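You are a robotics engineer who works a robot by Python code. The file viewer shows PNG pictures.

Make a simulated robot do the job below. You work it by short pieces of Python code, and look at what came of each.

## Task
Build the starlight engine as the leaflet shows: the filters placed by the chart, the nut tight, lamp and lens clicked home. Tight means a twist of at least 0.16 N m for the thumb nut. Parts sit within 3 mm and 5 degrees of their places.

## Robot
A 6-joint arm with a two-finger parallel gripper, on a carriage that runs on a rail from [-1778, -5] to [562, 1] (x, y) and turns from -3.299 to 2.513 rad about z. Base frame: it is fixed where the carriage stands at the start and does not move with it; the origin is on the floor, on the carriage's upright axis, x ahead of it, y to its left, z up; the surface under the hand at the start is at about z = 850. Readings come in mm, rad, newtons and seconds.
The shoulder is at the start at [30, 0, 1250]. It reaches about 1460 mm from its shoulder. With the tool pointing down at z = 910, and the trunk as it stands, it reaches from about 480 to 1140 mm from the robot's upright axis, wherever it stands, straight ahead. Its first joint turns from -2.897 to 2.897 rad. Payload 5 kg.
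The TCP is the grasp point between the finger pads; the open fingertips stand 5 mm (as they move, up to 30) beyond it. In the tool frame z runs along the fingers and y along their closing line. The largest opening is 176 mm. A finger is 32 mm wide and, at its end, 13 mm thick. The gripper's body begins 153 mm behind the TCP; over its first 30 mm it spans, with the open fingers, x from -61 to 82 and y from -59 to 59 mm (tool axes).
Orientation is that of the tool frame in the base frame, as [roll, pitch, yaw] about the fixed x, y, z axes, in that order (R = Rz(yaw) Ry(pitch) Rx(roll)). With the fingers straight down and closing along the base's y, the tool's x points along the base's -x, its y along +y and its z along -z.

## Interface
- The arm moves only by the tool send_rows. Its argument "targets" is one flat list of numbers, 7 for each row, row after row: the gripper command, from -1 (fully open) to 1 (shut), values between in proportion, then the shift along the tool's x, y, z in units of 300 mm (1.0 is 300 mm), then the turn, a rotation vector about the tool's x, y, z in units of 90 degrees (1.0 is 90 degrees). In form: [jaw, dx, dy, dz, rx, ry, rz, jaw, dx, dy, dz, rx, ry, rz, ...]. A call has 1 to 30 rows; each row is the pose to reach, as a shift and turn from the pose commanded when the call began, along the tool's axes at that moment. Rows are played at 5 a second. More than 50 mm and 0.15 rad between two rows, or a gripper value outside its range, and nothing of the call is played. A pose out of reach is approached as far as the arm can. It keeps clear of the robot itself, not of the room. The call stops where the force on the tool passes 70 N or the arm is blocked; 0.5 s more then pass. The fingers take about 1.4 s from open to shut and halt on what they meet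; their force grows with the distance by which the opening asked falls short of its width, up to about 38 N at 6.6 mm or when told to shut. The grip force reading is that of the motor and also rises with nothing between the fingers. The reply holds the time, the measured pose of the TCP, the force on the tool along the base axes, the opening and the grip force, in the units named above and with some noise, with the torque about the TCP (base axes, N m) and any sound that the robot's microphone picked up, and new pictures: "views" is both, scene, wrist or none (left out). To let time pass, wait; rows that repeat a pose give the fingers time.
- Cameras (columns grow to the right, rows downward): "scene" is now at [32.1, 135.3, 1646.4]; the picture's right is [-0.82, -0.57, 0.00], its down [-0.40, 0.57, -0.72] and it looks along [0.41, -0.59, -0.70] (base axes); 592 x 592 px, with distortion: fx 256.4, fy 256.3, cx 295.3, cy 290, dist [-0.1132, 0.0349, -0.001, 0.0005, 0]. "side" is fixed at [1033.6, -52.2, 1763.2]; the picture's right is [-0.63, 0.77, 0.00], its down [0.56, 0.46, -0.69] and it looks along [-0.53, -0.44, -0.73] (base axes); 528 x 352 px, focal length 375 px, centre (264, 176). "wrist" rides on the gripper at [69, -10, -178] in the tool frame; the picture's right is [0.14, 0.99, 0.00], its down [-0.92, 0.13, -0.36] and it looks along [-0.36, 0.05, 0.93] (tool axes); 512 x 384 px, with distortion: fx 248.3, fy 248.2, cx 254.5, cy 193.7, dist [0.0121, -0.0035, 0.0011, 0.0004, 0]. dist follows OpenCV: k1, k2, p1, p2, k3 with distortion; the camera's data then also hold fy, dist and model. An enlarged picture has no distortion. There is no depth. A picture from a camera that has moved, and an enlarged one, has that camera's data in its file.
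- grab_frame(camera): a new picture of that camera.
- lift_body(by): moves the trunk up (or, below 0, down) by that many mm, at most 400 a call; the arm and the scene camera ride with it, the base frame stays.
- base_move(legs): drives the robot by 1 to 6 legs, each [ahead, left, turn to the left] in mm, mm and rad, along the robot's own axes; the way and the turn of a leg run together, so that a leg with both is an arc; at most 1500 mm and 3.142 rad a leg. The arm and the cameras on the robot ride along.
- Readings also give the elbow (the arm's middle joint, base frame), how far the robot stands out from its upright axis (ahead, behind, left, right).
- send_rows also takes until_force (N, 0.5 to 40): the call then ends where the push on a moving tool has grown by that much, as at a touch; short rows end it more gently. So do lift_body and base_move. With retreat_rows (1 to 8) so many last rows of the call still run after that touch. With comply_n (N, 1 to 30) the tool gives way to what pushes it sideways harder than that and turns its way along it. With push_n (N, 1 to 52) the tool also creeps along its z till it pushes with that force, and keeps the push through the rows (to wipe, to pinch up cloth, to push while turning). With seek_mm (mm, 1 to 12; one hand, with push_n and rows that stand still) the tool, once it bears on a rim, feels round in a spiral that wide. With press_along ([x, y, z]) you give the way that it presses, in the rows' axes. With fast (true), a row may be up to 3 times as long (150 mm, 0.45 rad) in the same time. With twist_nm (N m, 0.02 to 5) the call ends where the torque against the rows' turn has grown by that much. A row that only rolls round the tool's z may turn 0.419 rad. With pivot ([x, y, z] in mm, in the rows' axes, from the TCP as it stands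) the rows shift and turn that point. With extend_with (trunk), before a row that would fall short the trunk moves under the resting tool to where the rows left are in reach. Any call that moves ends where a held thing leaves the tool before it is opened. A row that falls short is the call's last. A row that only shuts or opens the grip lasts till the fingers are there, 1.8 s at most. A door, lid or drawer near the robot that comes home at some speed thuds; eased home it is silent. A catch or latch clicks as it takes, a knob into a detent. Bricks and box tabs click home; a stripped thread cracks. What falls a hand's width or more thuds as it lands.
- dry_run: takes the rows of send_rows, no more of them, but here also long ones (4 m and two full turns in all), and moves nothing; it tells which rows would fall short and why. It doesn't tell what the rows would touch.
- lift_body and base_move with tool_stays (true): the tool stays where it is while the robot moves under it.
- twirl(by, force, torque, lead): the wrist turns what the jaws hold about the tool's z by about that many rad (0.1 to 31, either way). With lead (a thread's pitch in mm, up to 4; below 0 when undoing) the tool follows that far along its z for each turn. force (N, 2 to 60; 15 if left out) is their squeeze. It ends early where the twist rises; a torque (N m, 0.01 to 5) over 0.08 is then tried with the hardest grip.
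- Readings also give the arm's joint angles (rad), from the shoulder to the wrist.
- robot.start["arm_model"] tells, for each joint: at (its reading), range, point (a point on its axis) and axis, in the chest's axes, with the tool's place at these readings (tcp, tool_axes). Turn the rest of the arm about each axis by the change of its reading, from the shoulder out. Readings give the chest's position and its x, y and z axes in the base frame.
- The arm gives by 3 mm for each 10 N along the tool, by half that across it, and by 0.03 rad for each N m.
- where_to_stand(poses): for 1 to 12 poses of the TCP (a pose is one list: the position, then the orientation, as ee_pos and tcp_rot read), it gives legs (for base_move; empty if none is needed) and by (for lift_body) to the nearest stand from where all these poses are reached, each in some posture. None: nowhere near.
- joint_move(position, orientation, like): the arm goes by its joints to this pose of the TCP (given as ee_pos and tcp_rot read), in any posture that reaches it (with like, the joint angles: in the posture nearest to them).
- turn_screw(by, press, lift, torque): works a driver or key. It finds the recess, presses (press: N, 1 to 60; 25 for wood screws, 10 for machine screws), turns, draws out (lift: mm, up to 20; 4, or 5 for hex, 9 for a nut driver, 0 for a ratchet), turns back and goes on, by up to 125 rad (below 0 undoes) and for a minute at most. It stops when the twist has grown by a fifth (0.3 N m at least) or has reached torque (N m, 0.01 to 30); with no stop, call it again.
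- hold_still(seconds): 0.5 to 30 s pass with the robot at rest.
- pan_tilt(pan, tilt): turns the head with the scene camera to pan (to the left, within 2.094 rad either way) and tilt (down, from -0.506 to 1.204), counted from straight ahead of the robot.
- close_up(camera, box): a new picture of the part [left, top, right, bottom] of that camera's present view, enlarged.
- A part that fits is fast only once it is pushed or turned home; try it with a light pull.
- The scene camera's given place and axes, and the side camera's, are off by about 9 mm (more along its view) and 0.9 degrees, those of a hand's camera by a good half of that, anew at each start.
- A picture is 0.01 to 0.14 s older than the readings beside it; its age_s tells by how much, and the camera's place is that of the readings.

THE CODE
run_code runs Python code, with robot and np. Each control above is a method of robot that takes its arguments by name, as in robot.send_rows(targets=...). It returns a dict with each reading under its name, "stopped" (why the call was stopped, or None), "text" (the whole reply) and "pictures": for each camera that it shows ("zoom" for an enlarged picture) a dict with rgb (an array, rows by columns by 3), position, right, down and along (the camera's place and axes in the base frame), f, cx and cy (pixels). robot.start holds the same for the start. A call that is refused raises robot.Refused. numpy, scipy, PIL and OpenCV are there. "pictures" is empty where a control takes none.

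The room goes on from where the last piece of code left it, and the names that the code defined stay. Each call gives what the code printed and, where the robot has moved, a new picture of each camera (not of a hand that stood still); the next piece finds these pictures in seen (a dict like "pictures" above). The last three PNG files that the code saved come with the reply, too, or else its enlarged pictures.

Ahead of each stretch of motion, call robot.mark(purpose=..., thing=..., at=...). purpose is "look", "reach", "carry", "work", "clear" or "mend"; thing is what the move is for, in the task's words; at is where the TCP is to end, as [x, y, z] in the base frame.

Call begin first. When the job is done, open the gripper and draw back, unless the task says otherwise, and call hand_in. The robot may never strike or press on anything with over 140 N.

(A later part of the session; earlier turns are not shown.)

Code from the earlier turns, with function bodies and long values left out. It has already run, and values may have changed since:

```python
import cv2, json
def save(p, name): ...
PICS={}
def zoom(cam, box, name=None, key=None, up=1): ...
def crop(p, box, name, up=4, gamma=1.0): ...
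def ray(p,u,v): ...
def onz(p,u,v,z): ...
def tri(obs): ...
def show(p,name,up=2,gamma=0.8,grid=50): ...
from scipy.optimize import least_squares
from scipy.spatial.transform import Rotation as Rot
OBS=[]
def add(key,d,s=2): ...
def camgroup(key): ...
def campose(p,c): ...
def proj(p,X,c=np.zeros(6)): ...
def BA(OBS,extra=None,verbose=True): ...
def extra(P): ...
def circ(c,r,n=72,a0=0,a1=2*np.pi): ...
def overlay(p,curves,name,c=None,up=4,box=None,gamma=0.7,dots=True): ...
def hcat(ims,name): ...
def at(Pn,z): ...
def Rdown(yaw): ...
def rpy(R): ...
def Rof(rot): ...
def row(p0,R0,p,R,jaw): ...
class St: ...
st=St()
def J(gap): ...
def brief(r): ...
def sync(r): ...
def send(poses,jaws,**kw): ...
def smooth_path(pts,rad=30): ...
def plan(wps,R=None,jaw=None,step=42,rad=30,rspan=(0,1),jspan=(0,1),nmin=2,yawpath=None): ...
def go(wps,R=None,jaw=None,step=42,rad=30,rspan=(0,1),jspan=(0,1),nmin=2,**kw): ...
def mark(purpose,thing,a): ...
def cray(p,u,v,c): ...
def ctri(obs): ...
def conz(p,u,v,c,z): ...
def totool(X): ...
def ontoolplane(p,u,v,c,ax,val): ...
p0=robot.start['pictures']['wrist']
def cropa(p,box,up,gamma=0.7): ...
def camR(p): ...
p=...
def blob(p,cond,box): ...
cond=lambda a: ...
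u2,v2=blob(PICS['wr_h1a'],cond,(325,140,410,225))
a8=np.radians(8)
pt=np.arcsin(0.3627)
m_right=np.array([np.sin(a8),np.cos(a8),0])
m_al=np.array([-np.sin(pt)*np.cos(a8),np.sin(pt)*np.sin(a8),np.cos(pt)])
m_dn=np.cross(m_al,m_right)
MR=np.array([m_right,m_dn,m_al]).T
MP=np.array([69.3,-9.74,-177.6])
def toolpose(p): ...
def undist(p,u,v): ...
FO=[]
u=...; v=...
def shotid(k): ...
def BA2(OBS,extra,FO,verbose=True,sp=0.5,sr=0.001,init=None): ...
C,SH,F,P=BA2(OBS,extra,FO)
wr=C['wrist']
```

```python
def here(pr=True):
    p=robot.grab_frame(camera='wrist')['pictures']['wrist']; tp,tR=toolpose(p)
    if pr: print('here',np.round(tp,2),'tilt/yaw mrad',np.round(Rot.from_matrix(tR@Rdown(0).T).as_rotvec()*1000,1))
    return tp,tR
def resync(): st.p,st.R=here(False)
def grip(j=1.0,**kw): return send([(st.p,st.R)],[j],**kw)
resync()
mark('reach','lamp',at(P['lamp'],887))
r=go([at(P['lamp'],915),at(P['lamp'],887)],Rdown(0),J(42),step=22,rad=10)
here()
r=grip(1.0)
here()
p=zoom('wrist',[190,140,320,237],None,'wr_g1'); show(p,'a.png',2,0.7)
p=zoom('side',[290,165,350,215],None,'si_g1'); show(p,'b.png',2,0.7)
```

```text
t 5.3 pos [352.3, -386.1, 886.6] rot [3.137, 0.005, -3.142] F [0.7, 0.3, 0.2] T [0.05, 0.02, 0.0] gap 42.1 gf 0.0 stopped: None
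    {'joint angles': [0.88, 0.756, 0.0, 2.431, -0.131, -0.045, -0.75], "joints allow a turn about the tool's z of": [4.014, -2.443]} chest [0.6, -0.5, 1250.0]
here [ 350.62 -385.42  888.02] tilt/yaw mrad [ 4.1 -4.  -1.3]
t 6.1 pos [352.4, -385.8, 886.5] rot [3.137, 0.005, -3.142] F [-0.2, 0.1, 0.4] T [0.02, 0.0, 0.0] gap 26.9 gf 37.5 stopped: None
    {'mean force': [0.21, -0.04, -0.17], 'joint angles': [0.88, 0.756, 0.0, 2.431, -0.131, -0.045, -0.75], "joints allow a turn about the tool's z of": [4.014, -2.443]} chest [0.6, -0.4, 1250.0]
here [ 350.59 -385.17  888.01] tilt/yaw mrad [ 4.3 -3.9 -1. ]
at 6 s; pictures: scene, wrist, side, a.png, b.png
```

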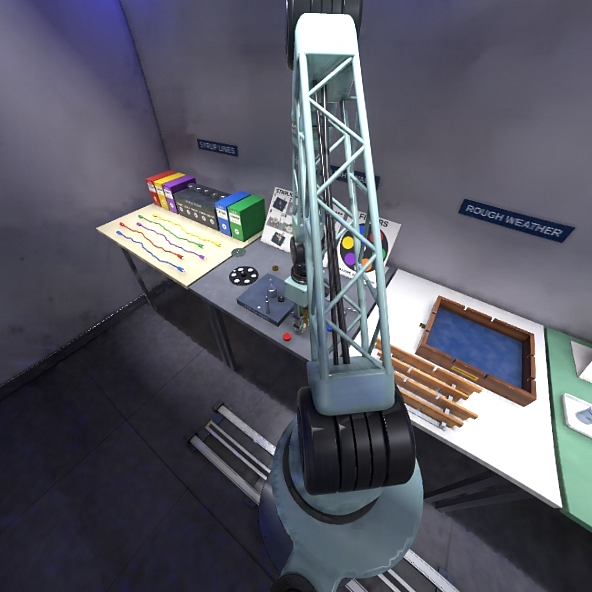

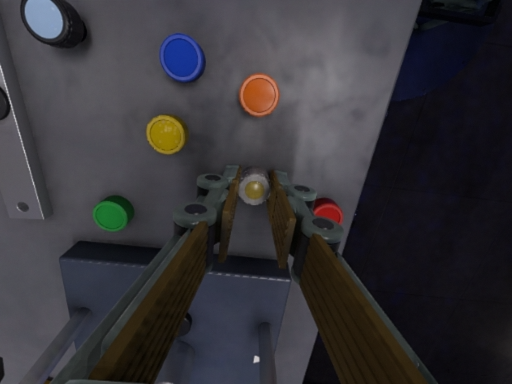

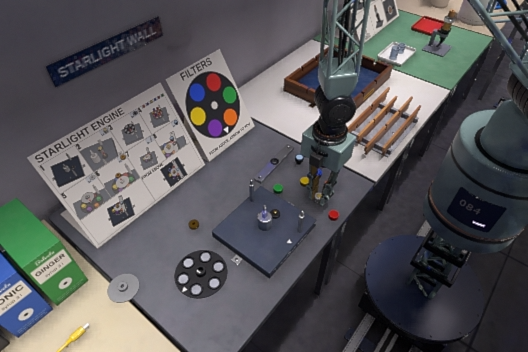

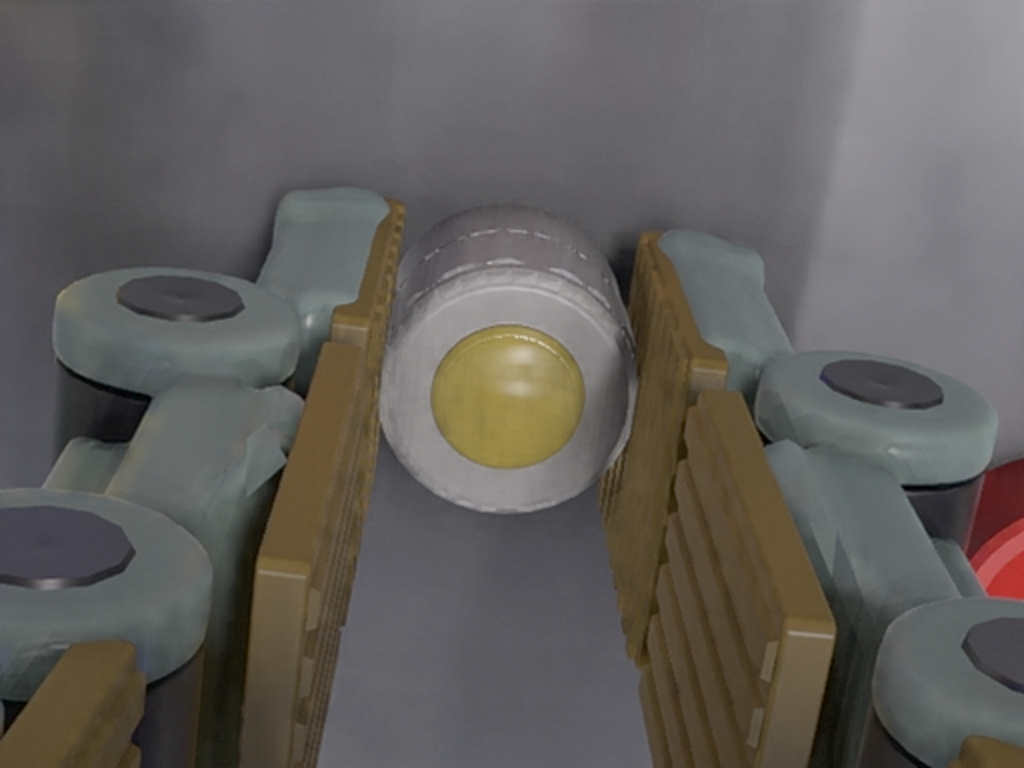

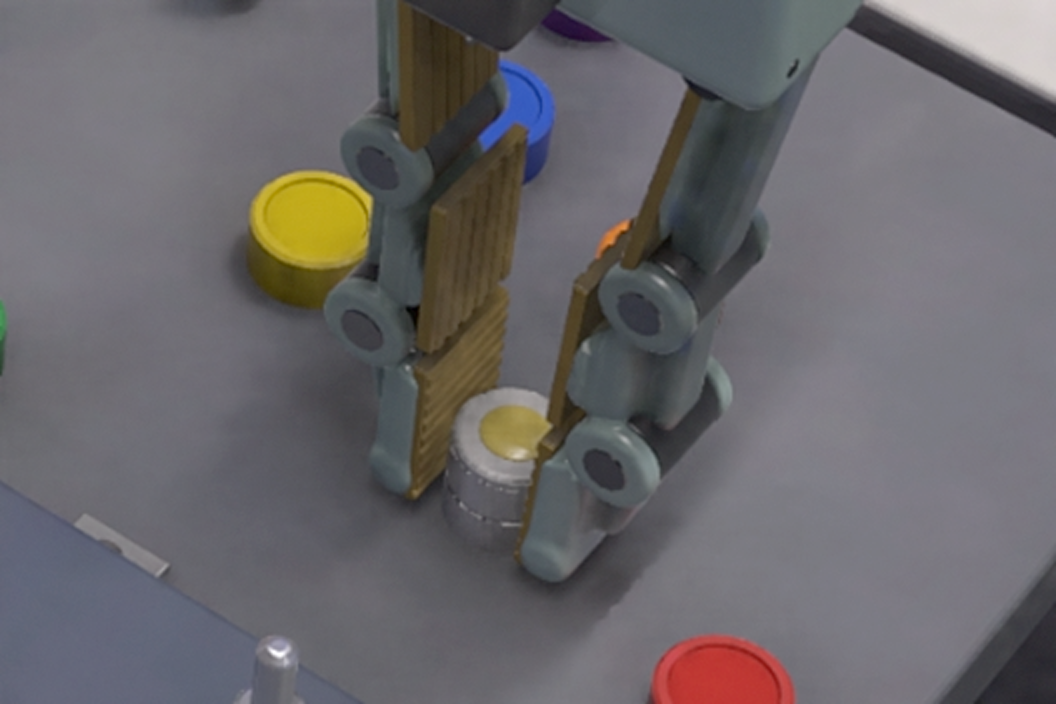

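```python
from scipy.ndimage import map_coordinates, gaussian_filter
def edgefit(p,c,X,r,search=1.5,n=72,arc=(0,360),fixr=False,pol=0,Rn=None,sig=1.0,iters=3,chan=None):
    """circle about X (normal z of Rn), fitted to edges; returns centre, radius, rms, points"""
    img=gaussian_filter(np.asarray(p['rgb']).astype(float),(sig,sig,0)); X=np.array(X,float)
    Rn=np.eye(3) if Rn is None else Rn
    arcs=arc if isinstance(arc,list) else [arc]
    t=np.concatenate([np.radians(np.linspace(a,b,max(3,int(n*(b-a)/360)),endpoint=False)) for a,b in arcs])
    D=np.stack([np.cos(t),np.sin(t),0*t],1); Dw=D@Rn.T
    for it in range(iters):
        s=np.linspace(-search,search,41)
        pts=X+Dw[:,None,:]*(r+s)[None,:,None]
        uv=proj(p,pts.reshape(-1,3),c)-0.5
        v=np.stack([map_coordinates(img[...,k],[uv[:,1],uv[:,0]],order=1,mode='nearest') for k in range(3)],1).reshape(len(t),len(s),3)
        g=np.gradient(v,axis=1)
        if chan is not None: m=g@np.array(chan)
        elif pol==0: m=np.linalg.norm(g,axis=2)
        else: m=pol*g.sum(2)
        i=np.clip(m.argmax(1),1,len(s)-2); k=np.arange(len(t))
        a,b,cc=m[k,i-1],m[k,i],m[k,i+1]; den=a-2*b+cc
        d=s[i]+np.clip(np.where(den<0,0.5*(a-cc)/np.where(den<0,den,-1),0),-1,1)*(s[1]-s[0])
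        ok=(i>1)&(i<len(s)-2)&(b>0.25*np.median(b))
        E=X+Dw*(r+d)[:,None]
        A=D[ok][:,:2] if fixr else np.c_[D[ok][:,:2],np.ones(ok.sum())]
        sol=least_squares(lambda x:A@x-d[ok],np.zeros(A.shape[1]),loss='cauchy',f_scale=0.12)
        X=X+Rn@np.array([sol.x[0],sol.x[1],0]); r=r+(0 if fixr else sol.x[2]); search=max(0.6,search*0.6)
    return X,r,float(np.median(np.abs(sol.fun))),E[ok]
def zoomat(cam,X,half,key=None,c=None):
    """enlargement (six times at most useful) about the world point X, half = half width in mm"""
    q=robot.grab_frame(camera=cam)['pictures'][cam]
    c=C[cam] if c is None else c
    o,R=campose(q,c); w=(np.array(X)-o)@R
    if 'dist' in q:
        K=np.array([[q['f'],0,q['cx']],[0,q.get('fy',q['f']),q['cy']],[0,0,1.]])
        u,v=cv2.projectPoints(w[None,:],np.zeros(3),np.zeros(3),K,np.array(q['dist']))[0][0,0]
    else: u,v=proj(q,X,c)[0]
    Hh,Ww=q['rgb'].shape[:2]; h=max(half*q['f']/w[2],Hh/12.); hw=h*Ww/Hh
    u=np.clip(u,hw,Ww-hw); v=np.clip(v,h,Hh-h)
    return zoom(cam,[u-hw,v-h,u+hw,v+h],None,key)
ims=[]
for n in ['blue','orange','yellow','green']:
    p=zoomat('wrist',P[n],22,'wr_g1_'+n)
    X,r_,e,E=edgefit(p,wr,P[n],12.2,search=1.6,pol=1); print(n,np.round(X-P[n],2),round(r_,2),round(e,3))
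    ims.append(overlay(p,[E],None,wr,2,box=(106,42,406,342)))
hcat(ims[:2],'a.png'); hcat(ims[2:],'b.png')
p=zoomat('wrist',P['lamp'],22,'wr_g1_lamp')
X,r_,e,E=edgefit(p,wr,P['lamp'],7.5,search=2,chan=[-1,-1,2]); print(np.round(X,2),r_,e)
X2,r2,e,E2=edgefit(p,wr,X,12.5,search=1,pol=-1,arc=[(-50,50),(130,230)]); print(np.round(X2,2),r2,e)
overlay(p,[E,E2,circ(at(X,850.5),14,40)],'c.png',wr,2,box=(0,0,512,384))
```

```text
blue [-0.54  0.38  0.  ] 12.05 0.015
orange [-0.42  0.82  0.  ] 12.04 0.015
yellow [-0.03 -0.1   0.  ] 12.04 0.014
green [ 0.53 -0.64  0.  ] 12.02 0.022
[ 350.38 -384.99  874.9 ] 7.932341872449191 0.016626323946321103
[ 350.9  -384.97  874.9 ] 12.626171216990853 0.049088641212868975
at 6 s; pictures: a.png, b.png, c.png
```

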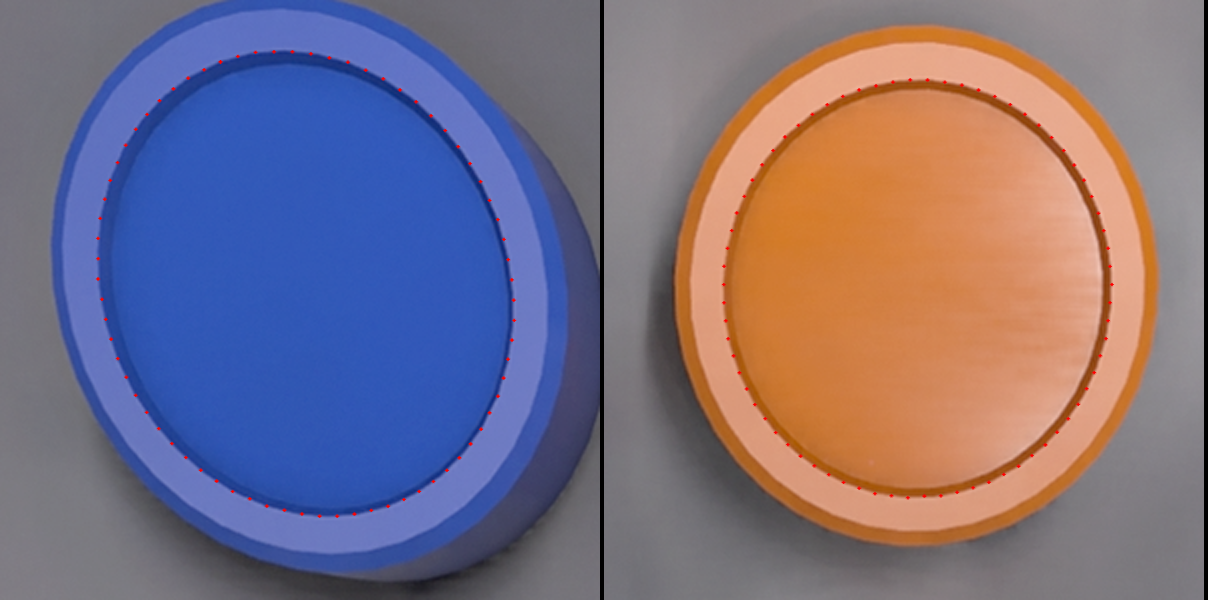

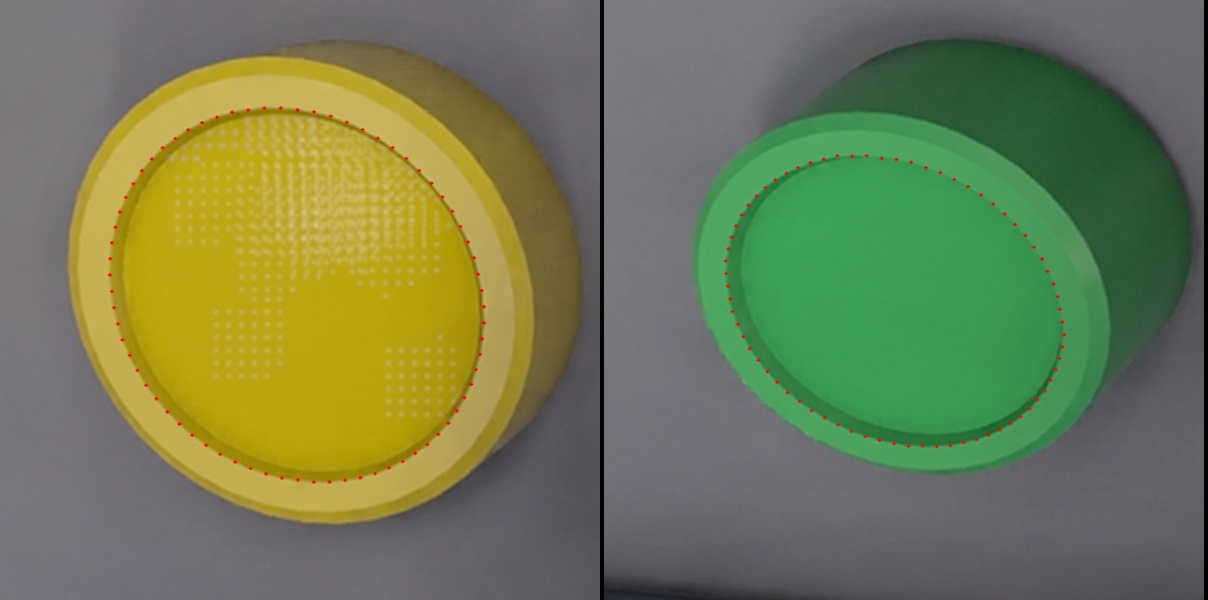

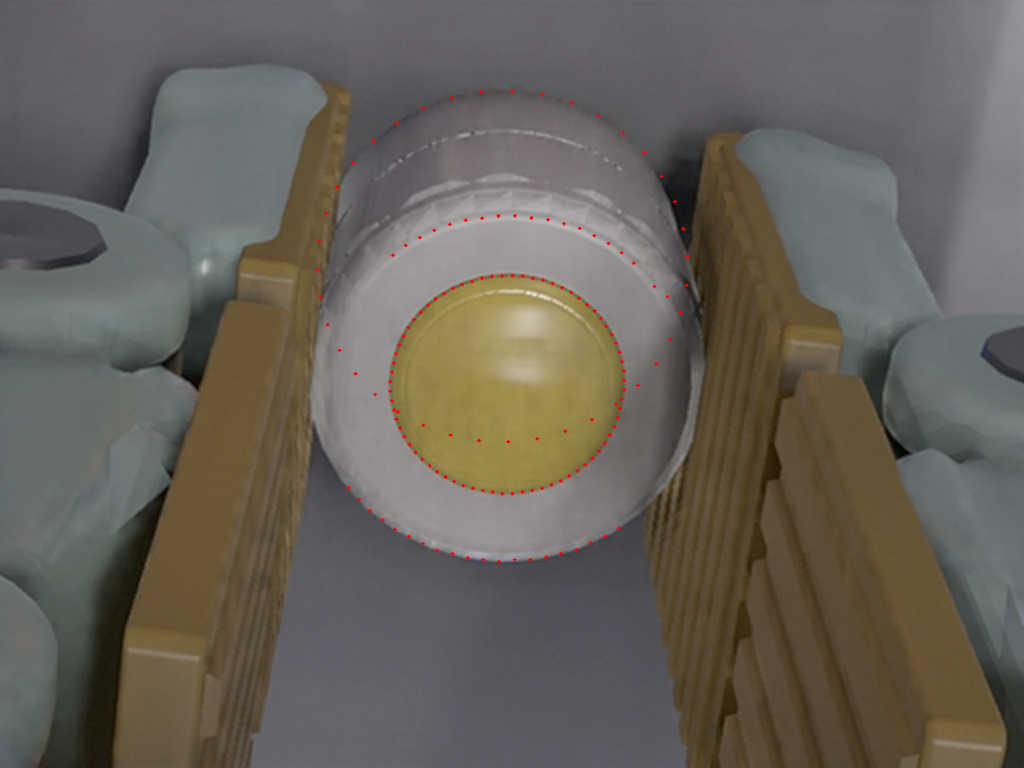

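```python
def setobs(key,n,X,sig,c=None):
    global OBS
    c=C[camgroup(key)] if c is None else c
    u,v=proj(PICS[key],X,c)[0]
    OBS=[o for o in OBS if not(o[0]==key and o[1]==n)]+[(key,n,u,v,sig)]
for n in ['blue','orange','yellow','green']:
    X,r_,e,E=edgefit(PICS['wr_g1_'+n],wr,P[n],12.0,search=1.6,pol=1); setobs('wr_g1_'+n,n,X,1.0)
for key,ns in [('wr_h1a',['blue','orange','yellow']),('wr_parts',['blue','orange','yellow','green','red','purple'])]:
    for n in ns:
        X,r_,e,E=edgefit(PICS[key],wr,P[n],12.0,search=1.6,pol=1,sig=0.6); print(key,n,np.round(X-P[n],2),round(r_,2),round(e,3)); setobs(key,n,X,0.35)
tp,tR=here(); lampT=tR.T@(np.array([350.38,-384.99,874.9])-tp); print(lampT)
resync()
mark('carry','lamp',at(P['pin'],923))
r=go([[350.6,-385.2,960],[425,-443,965],at(P['pin'],965),at(P['pin'],946)],Rdown(0),step=36,rad=30)
here()
p=zoom('wrist',[120,120,400,330],None,'wr_l1'); show(p,'a.png',2,0.7)
p=zoom('side',[240,165,320,235],None,'si_l1'); show(p,'b.png',2,0.7)
p=zoom('scene',[245,255,315,325],None,'sc_l1'); show(p,'c.png',2,0.7)
```

```text
wr_h1a blue [-0.01 -0.11  0.  ] 12.0 0.062
wr_h1a orange [-0.11  0.05  0.  ] 12.03 0.063
wr_h1a yellow [ 0.23 -0.43  0.  ] 12.06 0.065
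wr_parts blue [0.81 0.82 0.  ] 11.97 0.132
wr_parts orange [0.64 0.87 0.  ] 12.03 0.106
wr_parts yellow [1.01 0.48 0.  ] 12.0 0.095
wr_parts green [1.06 0.27 0.  ] 11.94 0.16
wr_parts red [0.91 1.01 0.  ] 11.97 0.163
wr_parts purple [0.65 0.77 0.  ] 11.97 0.098
here [ 350.59 -385.17  888.01] tilt/yaw mrad [ 4.3 -3.9 -1. ]
[ 0.26511222  0.12387327 13.11148044]
t 9.2 pos [494.9, -440.8, 946.1] rot [3.141, 0.004, 3.142] F [-0.7, 0.4, 0.3] T [-0.02, -0.06, 0.01] gap 26.9 gf 37.6 stopped: None
    {'joint angles': [0.759, 0.707, 0.0, 2.131, 0.01, 0.298, -0.771], "joints allow a turn about the tool's z of": [3.665, -2.269]} chest [0.4, -0.3, 1250.0]
here [ 494.75 -439.32  947.36] tilt/yaw mrad [-0.6 -5.3 -0.7]
at 9 s; pictures: scene, wrist, side, a.png, b.png, c.png
```

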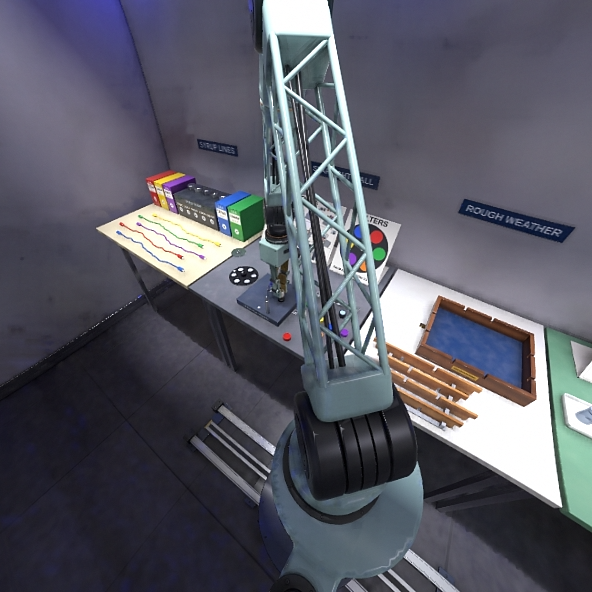

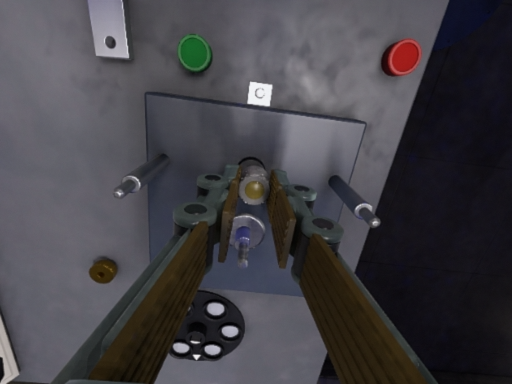

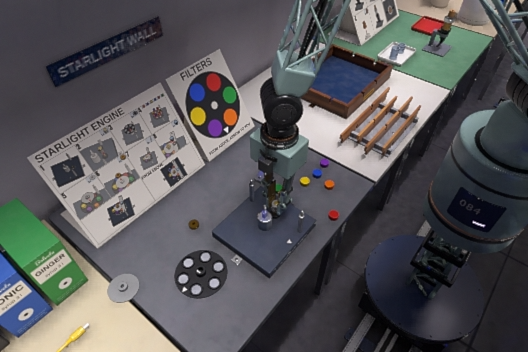

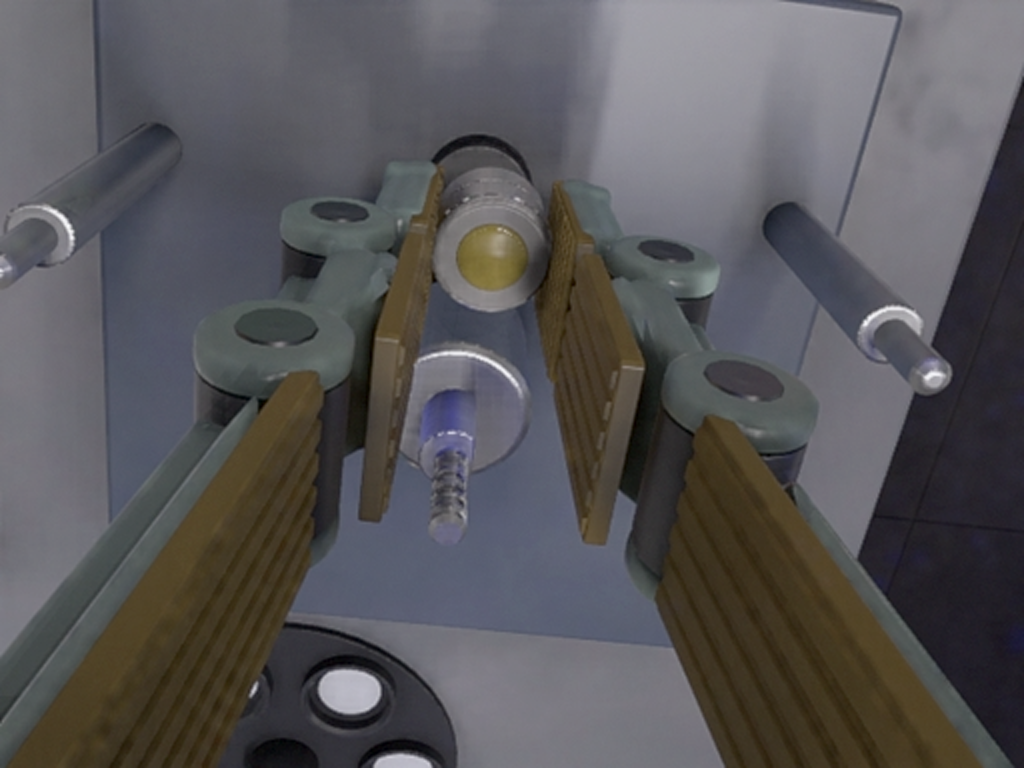

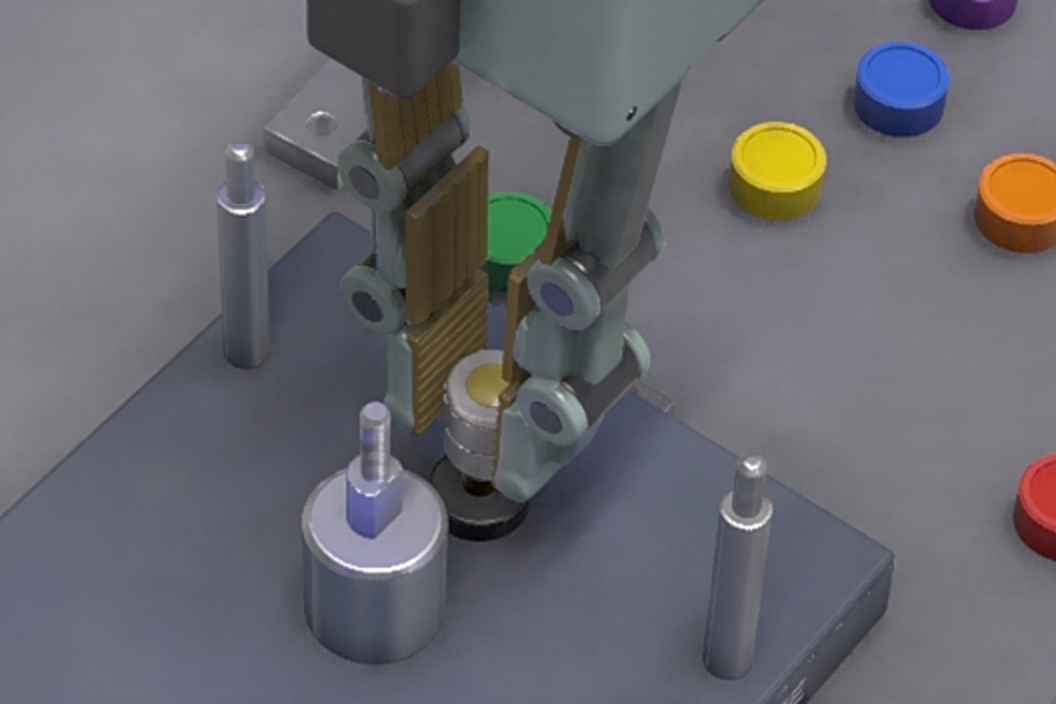

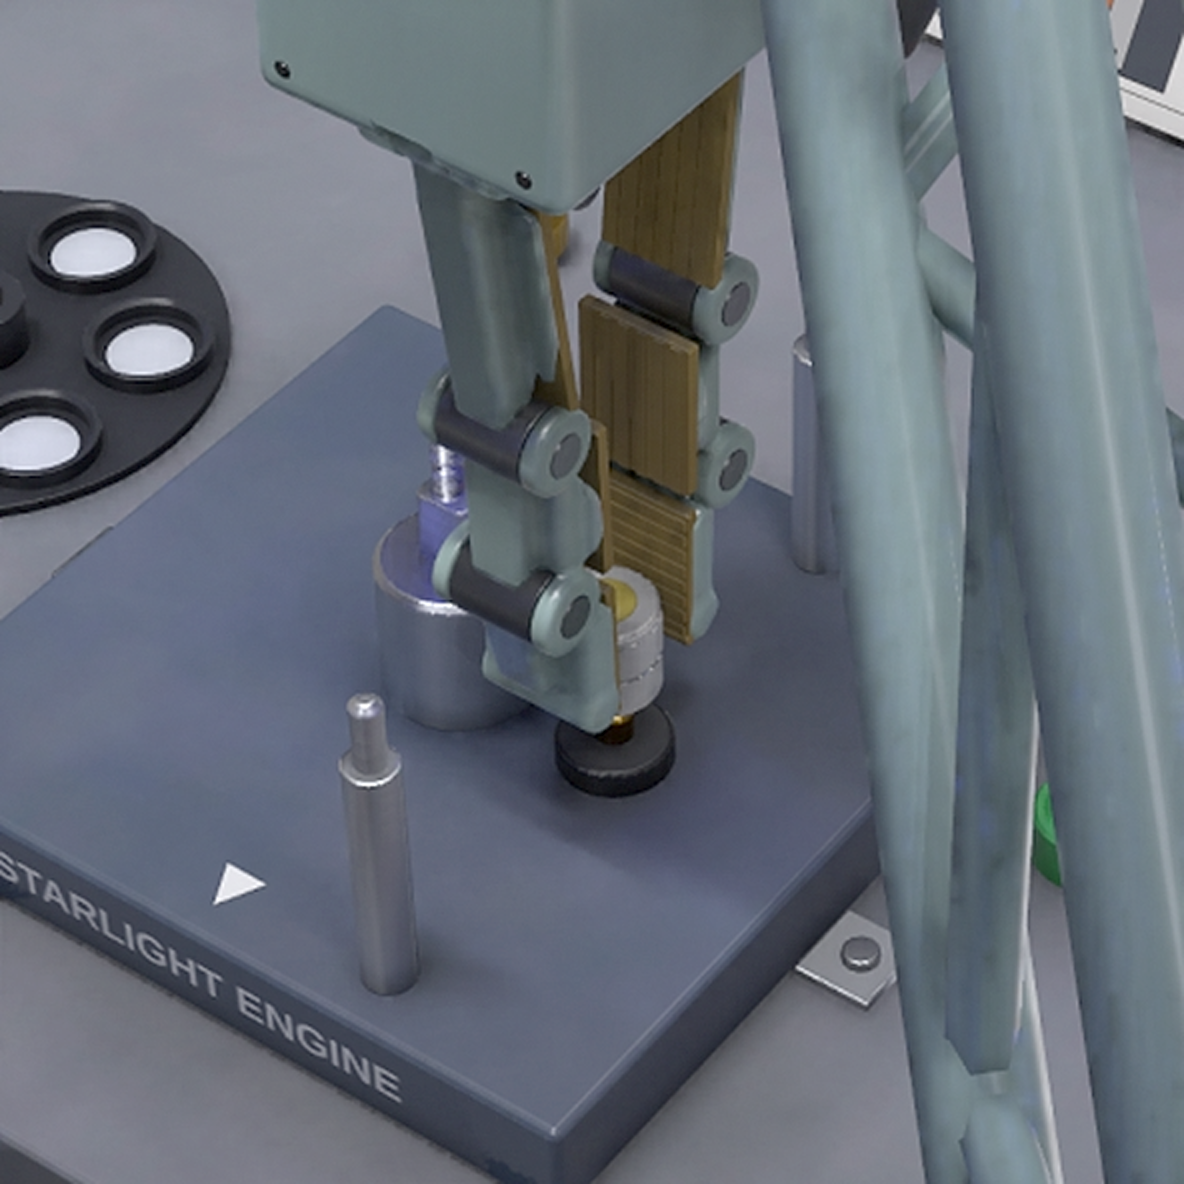

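```python
for n in ['green','red']:
    p=zoomat('wrist',P[n],22,'wr_l1_'+n)
    X,r_,e,E=edgefit(p,wr,P[n],12.0,search=2,pol=1); print(n,np.round(X-P[n],2),round(r_,2),round(e,3)); setobs('wr_l1_'+n,n,X,1.0)
ims=[]
for n in ['postA','postB','shaft']:
    p=zoomat('wrist',at(P[n],955),18,'wr_l1_'+n)
    cv_=[circ(P[n],2.5,16),circ(at(P[n],950),7,30)] if n!='shaft' else [circ(P[n],3,16),circ(at(P[n],939),7.5,30),circ(at(P[n],921),18.5,50)]
    ims.append(overlay(p,cv_,None,wr,2,box=(56,0,456,384)))
hcat(ims[:2],'a.png'); hcat(ims[2:],'b.png')
p=zoomat('wrist',at(P['pin'],900),22,'wr_l1_seat')
overlay(p,[circ(at(P['pin'],878),14,60),circ(at(P['pin'],886),14,60)],'c.png',wr,2,box=(0,0,512,384))
```

```text
green [0.35 0.37 0.  ] 12.03 0.015
red [0.43 2.54 0.  ] 12.02 0.019
at 9 s; pictures: a.png, b.png, c.png
```

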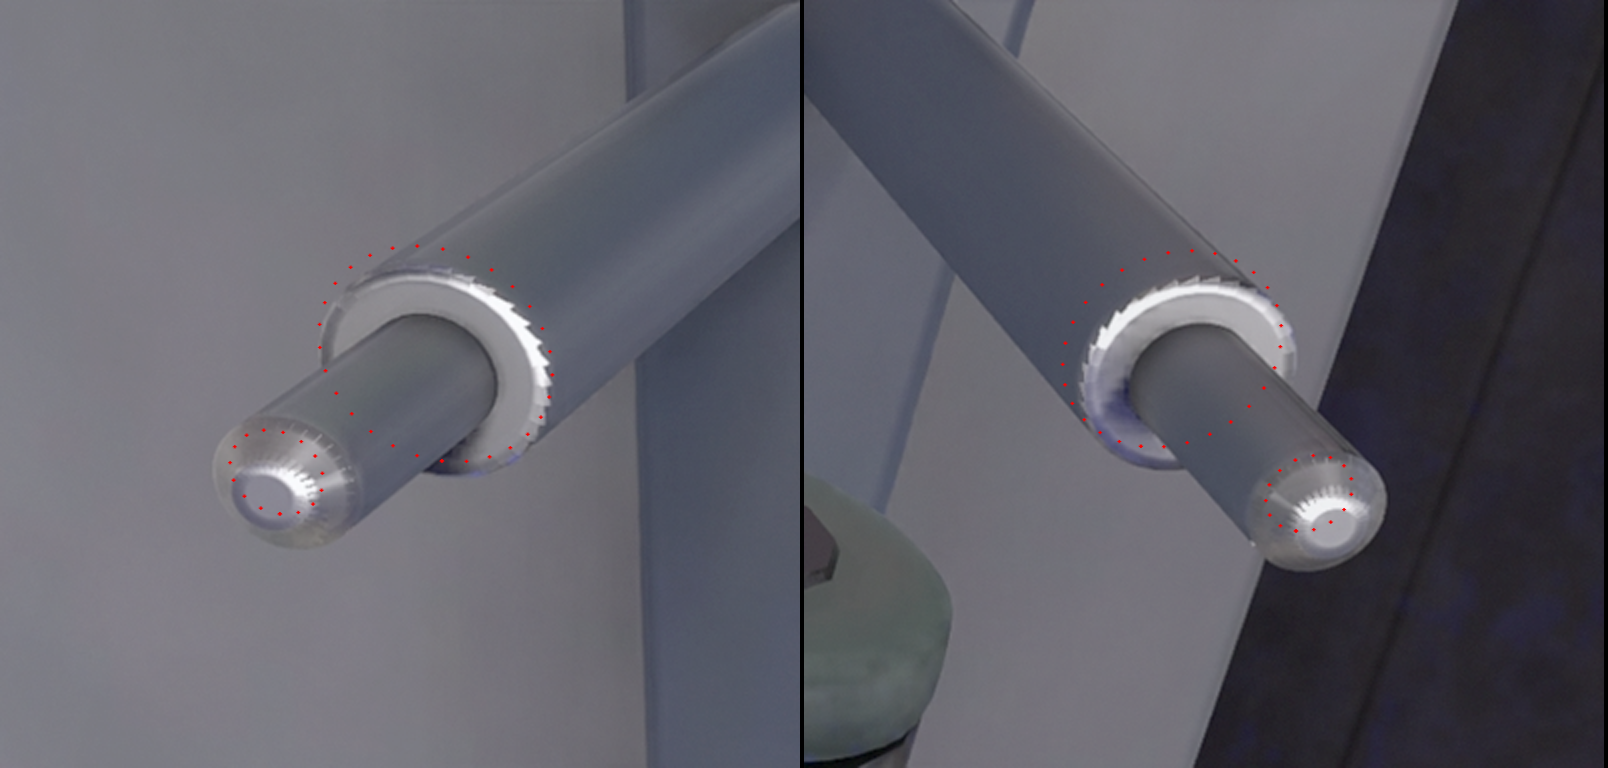

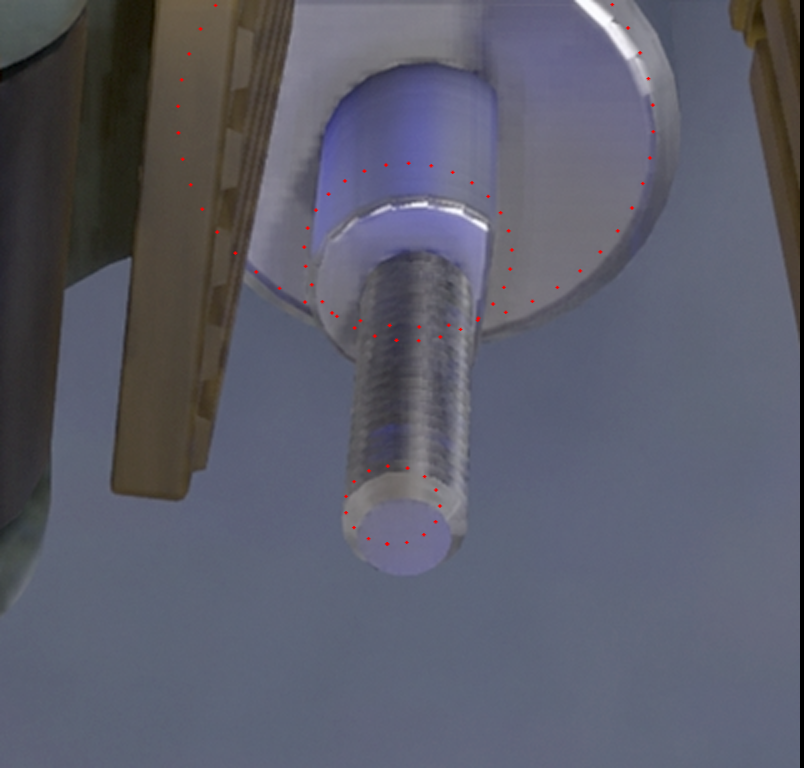

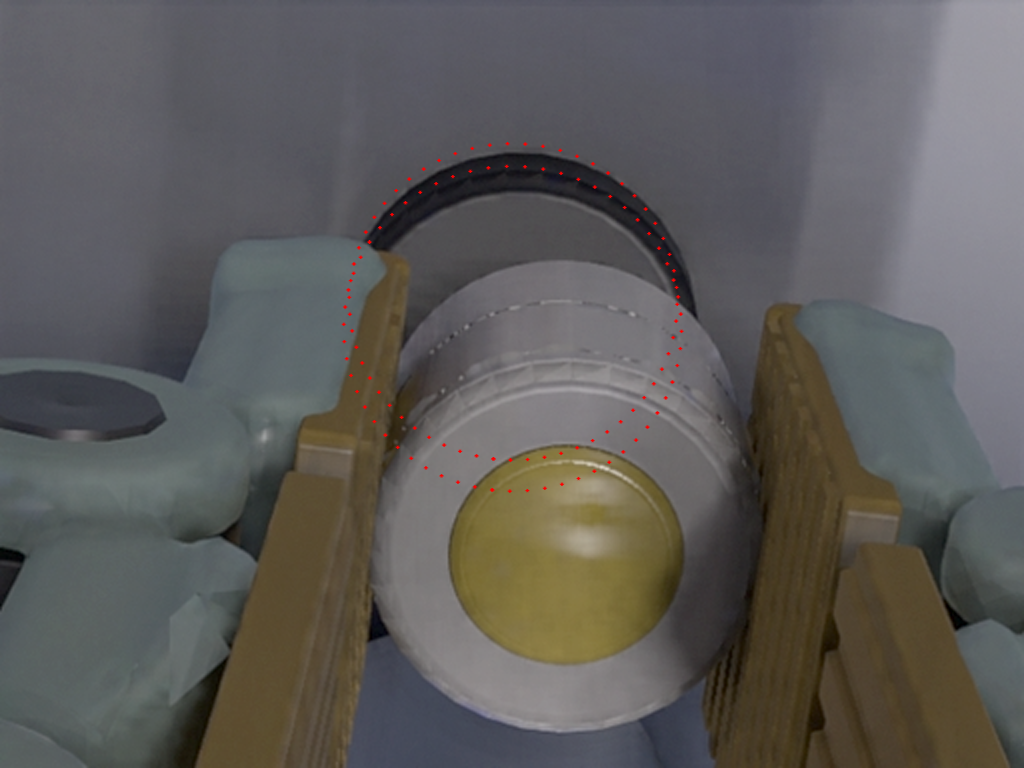

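```python
OBS+=[('wr_l1_postA','postA',190,248.5,1.2),('wr_l1_postB','postB',320.5,263.5,1.2),('wr_l1_shaft','shaft',258,269,1.2)]
OBS=[o for o in OBS if not (o[1]=='lamp' and o[0] not in('sc_parts','si_parts','wr_parts','wr_h1a'))]
p=zoomat('wrist',at(P['hub'],855),85,'wr_l1_wheel')
Es=[]
for n in ['w4','w5','w6','w1']:
    X,r_,e,E=edgefit(p,wr,P[n],11.8,search=3,pol=-1); print(n,np.round(X-P[n],2),round(r_,2),round(e,3)); Es.append(E)
    if n in('w4','w5','w6'): setobs('wr_l1_wheel',n,X,1.0)
overlay(p,Es,'a.png',wr,2,box=(0,0,512,384))
C,SH,F,P=BA2(OBS,extra,FO,init=P)
sc=C['scene']; si=C['side']; wr=C['wrist']
c1=wr+SH[shotid('wr_l1_seat')]
X,r_,e,E=edgefit(PICS['wr_l1_seat'],c1,at(P['pin'],878.5),14,search=1.2,pol=1,arc=(125,230),fixr=True); print('seat',X,r_,e,'mid posts',(P['postA']+P['postB'])/2,'pin',P['pin'])
tp,tR=here()
XL,r_,e,E2=edgefit(PICS['wr_l1_seat'],c1,tp+tR@lampT,7.9,search=2,chan=[-1,-1,2]); print('lamp',XL,r_,e)
XB,r_,e,E3=edgefit(PICS['wr_l1_seat'],c1,XL+tR@np.array([0,0,24]),14,search=1,pol=-1,arc=(135,225),fixr=True); print('lamp bottom',XB,r_,e)
overlay(PICS['wr_l1_seat'],[E,E2,E3],'b.png',c1,2,box=(0,0,512,384));
```

```text
w4 [0.58 0.5  0.  ] 12.04 0.058
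w5 [0.7  0.32 0.  ] 12.03 0.088
w6 [0.98 0.36 0.  ] 11.83 0.146
w1 [0.87 0.08 0.  ] 11.96 0.093
scene [-3.9  4.7  1.8] [ 0.63  0.71 -0.45] sd [2.  2.5 2.2] [0.11 0.11 0.08]
side [ 6.1 -1.5 11.1] [-0.55  0.12  0.14] sd [2.3 2.5 2.7] [0.11 0.11 0.09]
wrist [-1.6 -2.8  0.7] [-0.4   0.48  0.61] sd [0.3 0.8 2. ] [0.09 0.09 0.08]
[-43.0, -663.0, 1377.0] [-0.1   0.   -0.21] [ 0.5 -0.2  0.1]
[281.0, -396.0, 1065.0] [-0.19  0.51  0.46] [-0.2  0.2 -0.6]
[286.0, -394.0, 1122.0] [ 0.38  0.35 -0.36] [-0.4  0.1  1.1]
[424.0, -449.0, 1125.0] [-0.24 -1.02  0.55] [-0.8 -0.1 -0.5]
{'w': 15.4, 'L': 41.2, 'dg': 1.3, 'e176': 3.7, 'e48': 28.3}
rms 0.5702081068869361 [(('si_parts', 'red'), array([0.3, 2.2])), (('sc_base', 'c3'), array([-0.6,  2.1])), (('wr_h1b', 'c3'), array([-1.9,  0.3])), (('sc_base', 'c2'), array([-1.8, -0.9]))]
finger [-1.7 -0.8 -1.3 -3.2  0.2 -0.4  1.1  0.5  1.1 -0.4  1.6 -0.6 -0.5  0.4
 -0.4  0.5 -1.  -0.3  3.8  2.   1.9 -0.5  2.  -1.6 -1.5  0.6 -3.8  0.8
 -1.3  0.3 -1.9  0.4  3.   1.9  1.  -0.8 -0.8 -0.3]
{'barA': [396.6, -583.1, 862.8], 'barB': [221.6, -594.9, 862.9], 'barrow': [541.7, -356.1, 880.9], 'blue': [262.8, -448.6, 866.5], 'c1': [650.4, -546.1, 878.6], 'c2': [434.9, -546.6, 878.9], 'c3': [433.9, -340.3, 879.1], 'c4': [650.0, -338.4, 878.7], 'cover': [907.5, -614.3, 863.0], 'green': [395.4, -507.3, 866.5], 'hub': [752.4, -489.0, 870.5], 'lamp': [350.5, -384.4, 875.4], 'lens': [253.0, -528.4, 879.1], 'nut': [658.7, -613.0, 865.4], 'orange': [279.6, -390.9, 866.4], 'pin': [494.0, -442.9, 897.1], 'postA': [494.6, -530.9, 970.1], 'postB': [494.0, -355.0, 970.2], 'purple': [206.7, -456.3, 866.3], 'red': [373.5, -316.6, 866.5], 'ring': [309.1, -588.9, 866.4], 'screw': [420.5, -443.6, 855.6], 'shaft': [542.1, -442.8, 968.7], 'w1': [794.5, -511.9, 854.7], 'w2': [753.8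, -537.1, 854.9], 'w3': [711.9, -513.7, 854.9], 'w4': [710.8, -465.7, 854.8], 'w5': [751.8, -441.0, 854.8], 'w6': [793.7, -464.2, 854.7], 'warrow': [812.6, -488.1, 853.5], 'yellow': [317.8, -459.3, 866.4]}
seat [ 493.67005843 -442.85296019  878.5       ] 14 0.07609821810653612 mid posts [ 494.30110734 -442.96126618  970.16086672] pin [ 494.03545092 -442.93873788  897.0586022 ]
here [ 494.75 -439.32  947.36] tilt/yaw mrad [-0.6 -5.3 -0.7]
lamp [ 493.73998403 -439.58710699  934.25075039] 7.892268618553506 0.019563909341367848
lamp bottom [ 493.83362043 -439.91195202  910.25109162] 14 0.04497400598983834
at 9 s; pictures: a.png, b.png
```

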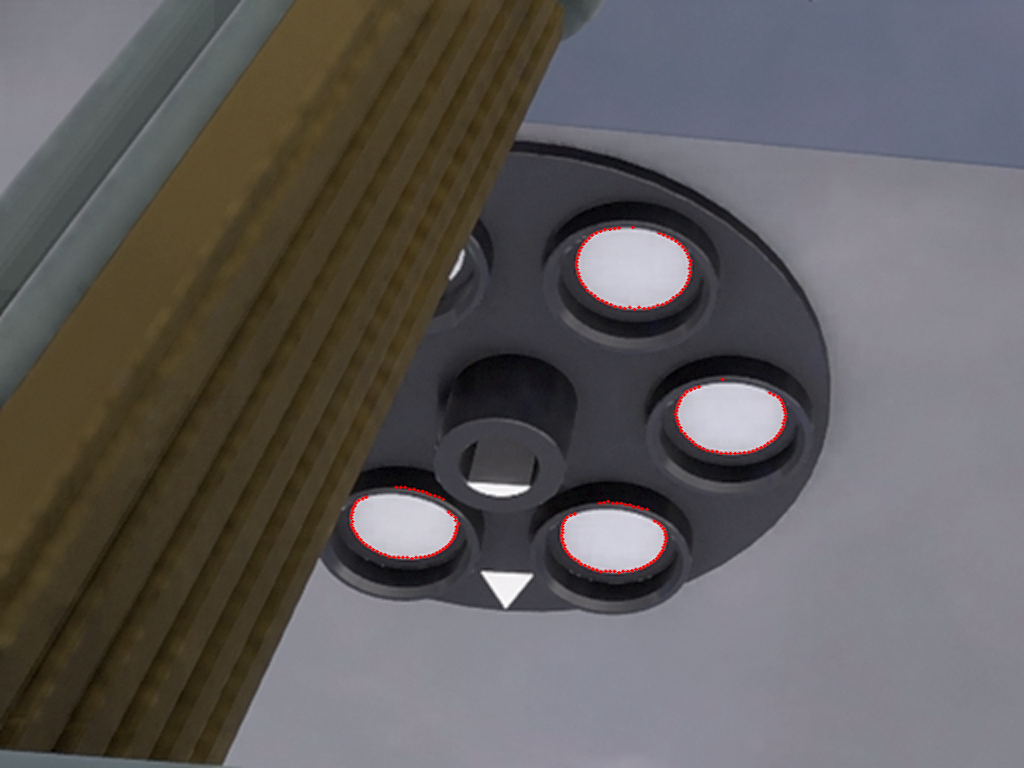

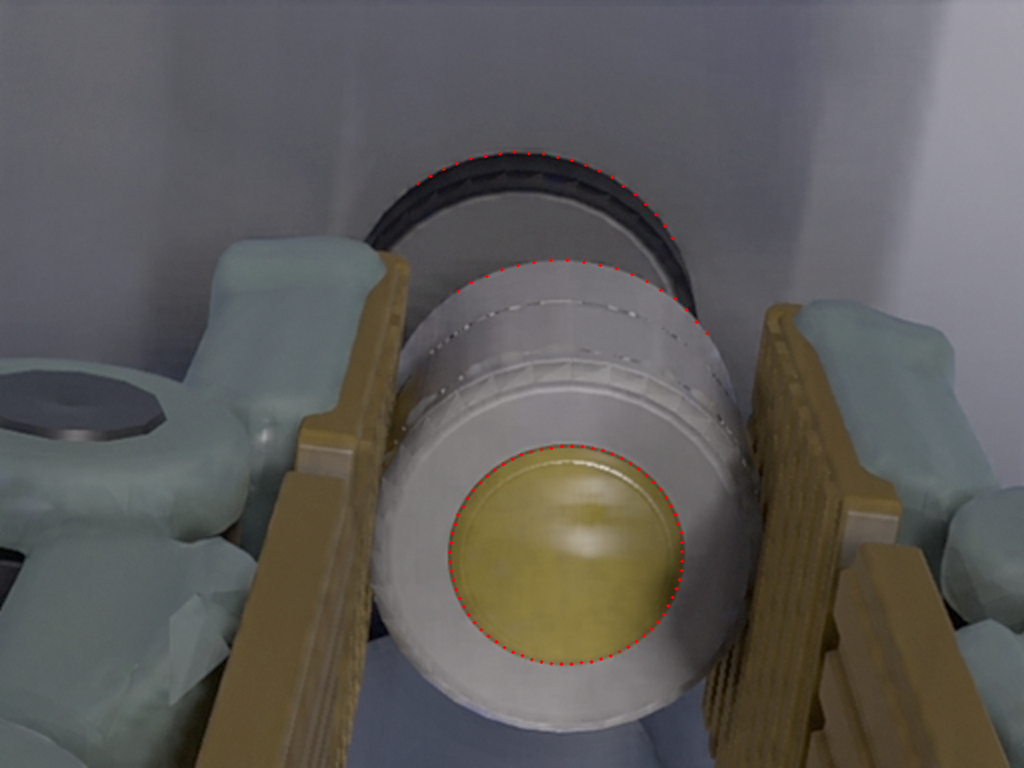

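```python
def nudge(d,nmin=2,R=None,**kw): return go([st.p+np.array(d,float)],R,nmin=nmin,**kw)
r=nudge([0.1,-3.1,-10],nmin=3)
tp,tR=here()
p=zoomat('wrist',at(P['pin'],900),22,'wr_l2_seat')
X,r_,e,E=edgefit(p,wr,at(P['pin'],878.5),14,search=1.5,pol=1,arc=(130,225),fixr=True); print('seat',X,r_,e)
XL,r_,e,E2=edgefit(p,wr,tp+tR@lampT,7.9,search=2,chan=[-1,-1,2]); print('lamp',XL,r_,e)
XB,r_,e,E3=edgefit(p,wr,XL+tR@np.array([0,0,24]),14,search=1,pol=-1,arc=(135,225),fixr=True); print('lamp bottom',XB,r_,e)
overlay(p,[E,E2,E3],'a.png',wr,2,box=(0,0,512,384));
```

```text
t 10.2 pos [494.8, -445.2, 935.6] rot [3.141, 0.003, -3.14] F [0.7, 0.2, -0.1] T [-0.05, 0.0, -0.03] gap 26.9 gf 37.8 stopped: None
    {'joint angles': [0.766, 0.724, 0.0, 2.128, 0.012, 0.286, -0.778], "joints allow a turn about the tool's z of": [3.665, -2.269]} chest [0.7, -0.5, 1250.0]
here [ 493.65 -444.3   937.2 ] tilt/yaw mrad [ 1.2 -4.2 -0.8]
seat [ 494.86372702 -443.19715963  878.5       ] 14 0.08582141476897873
lamp [ 493.48820273 -444.1736924   924.0909631 ] 7.927129054930466 0.019462212242468843
lamp bottom [ 492.73848401 -444.04340052  900.09119037] 14 0.06217807868669181
at 10 s; pictures: scene, wrist, side, a.png
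```

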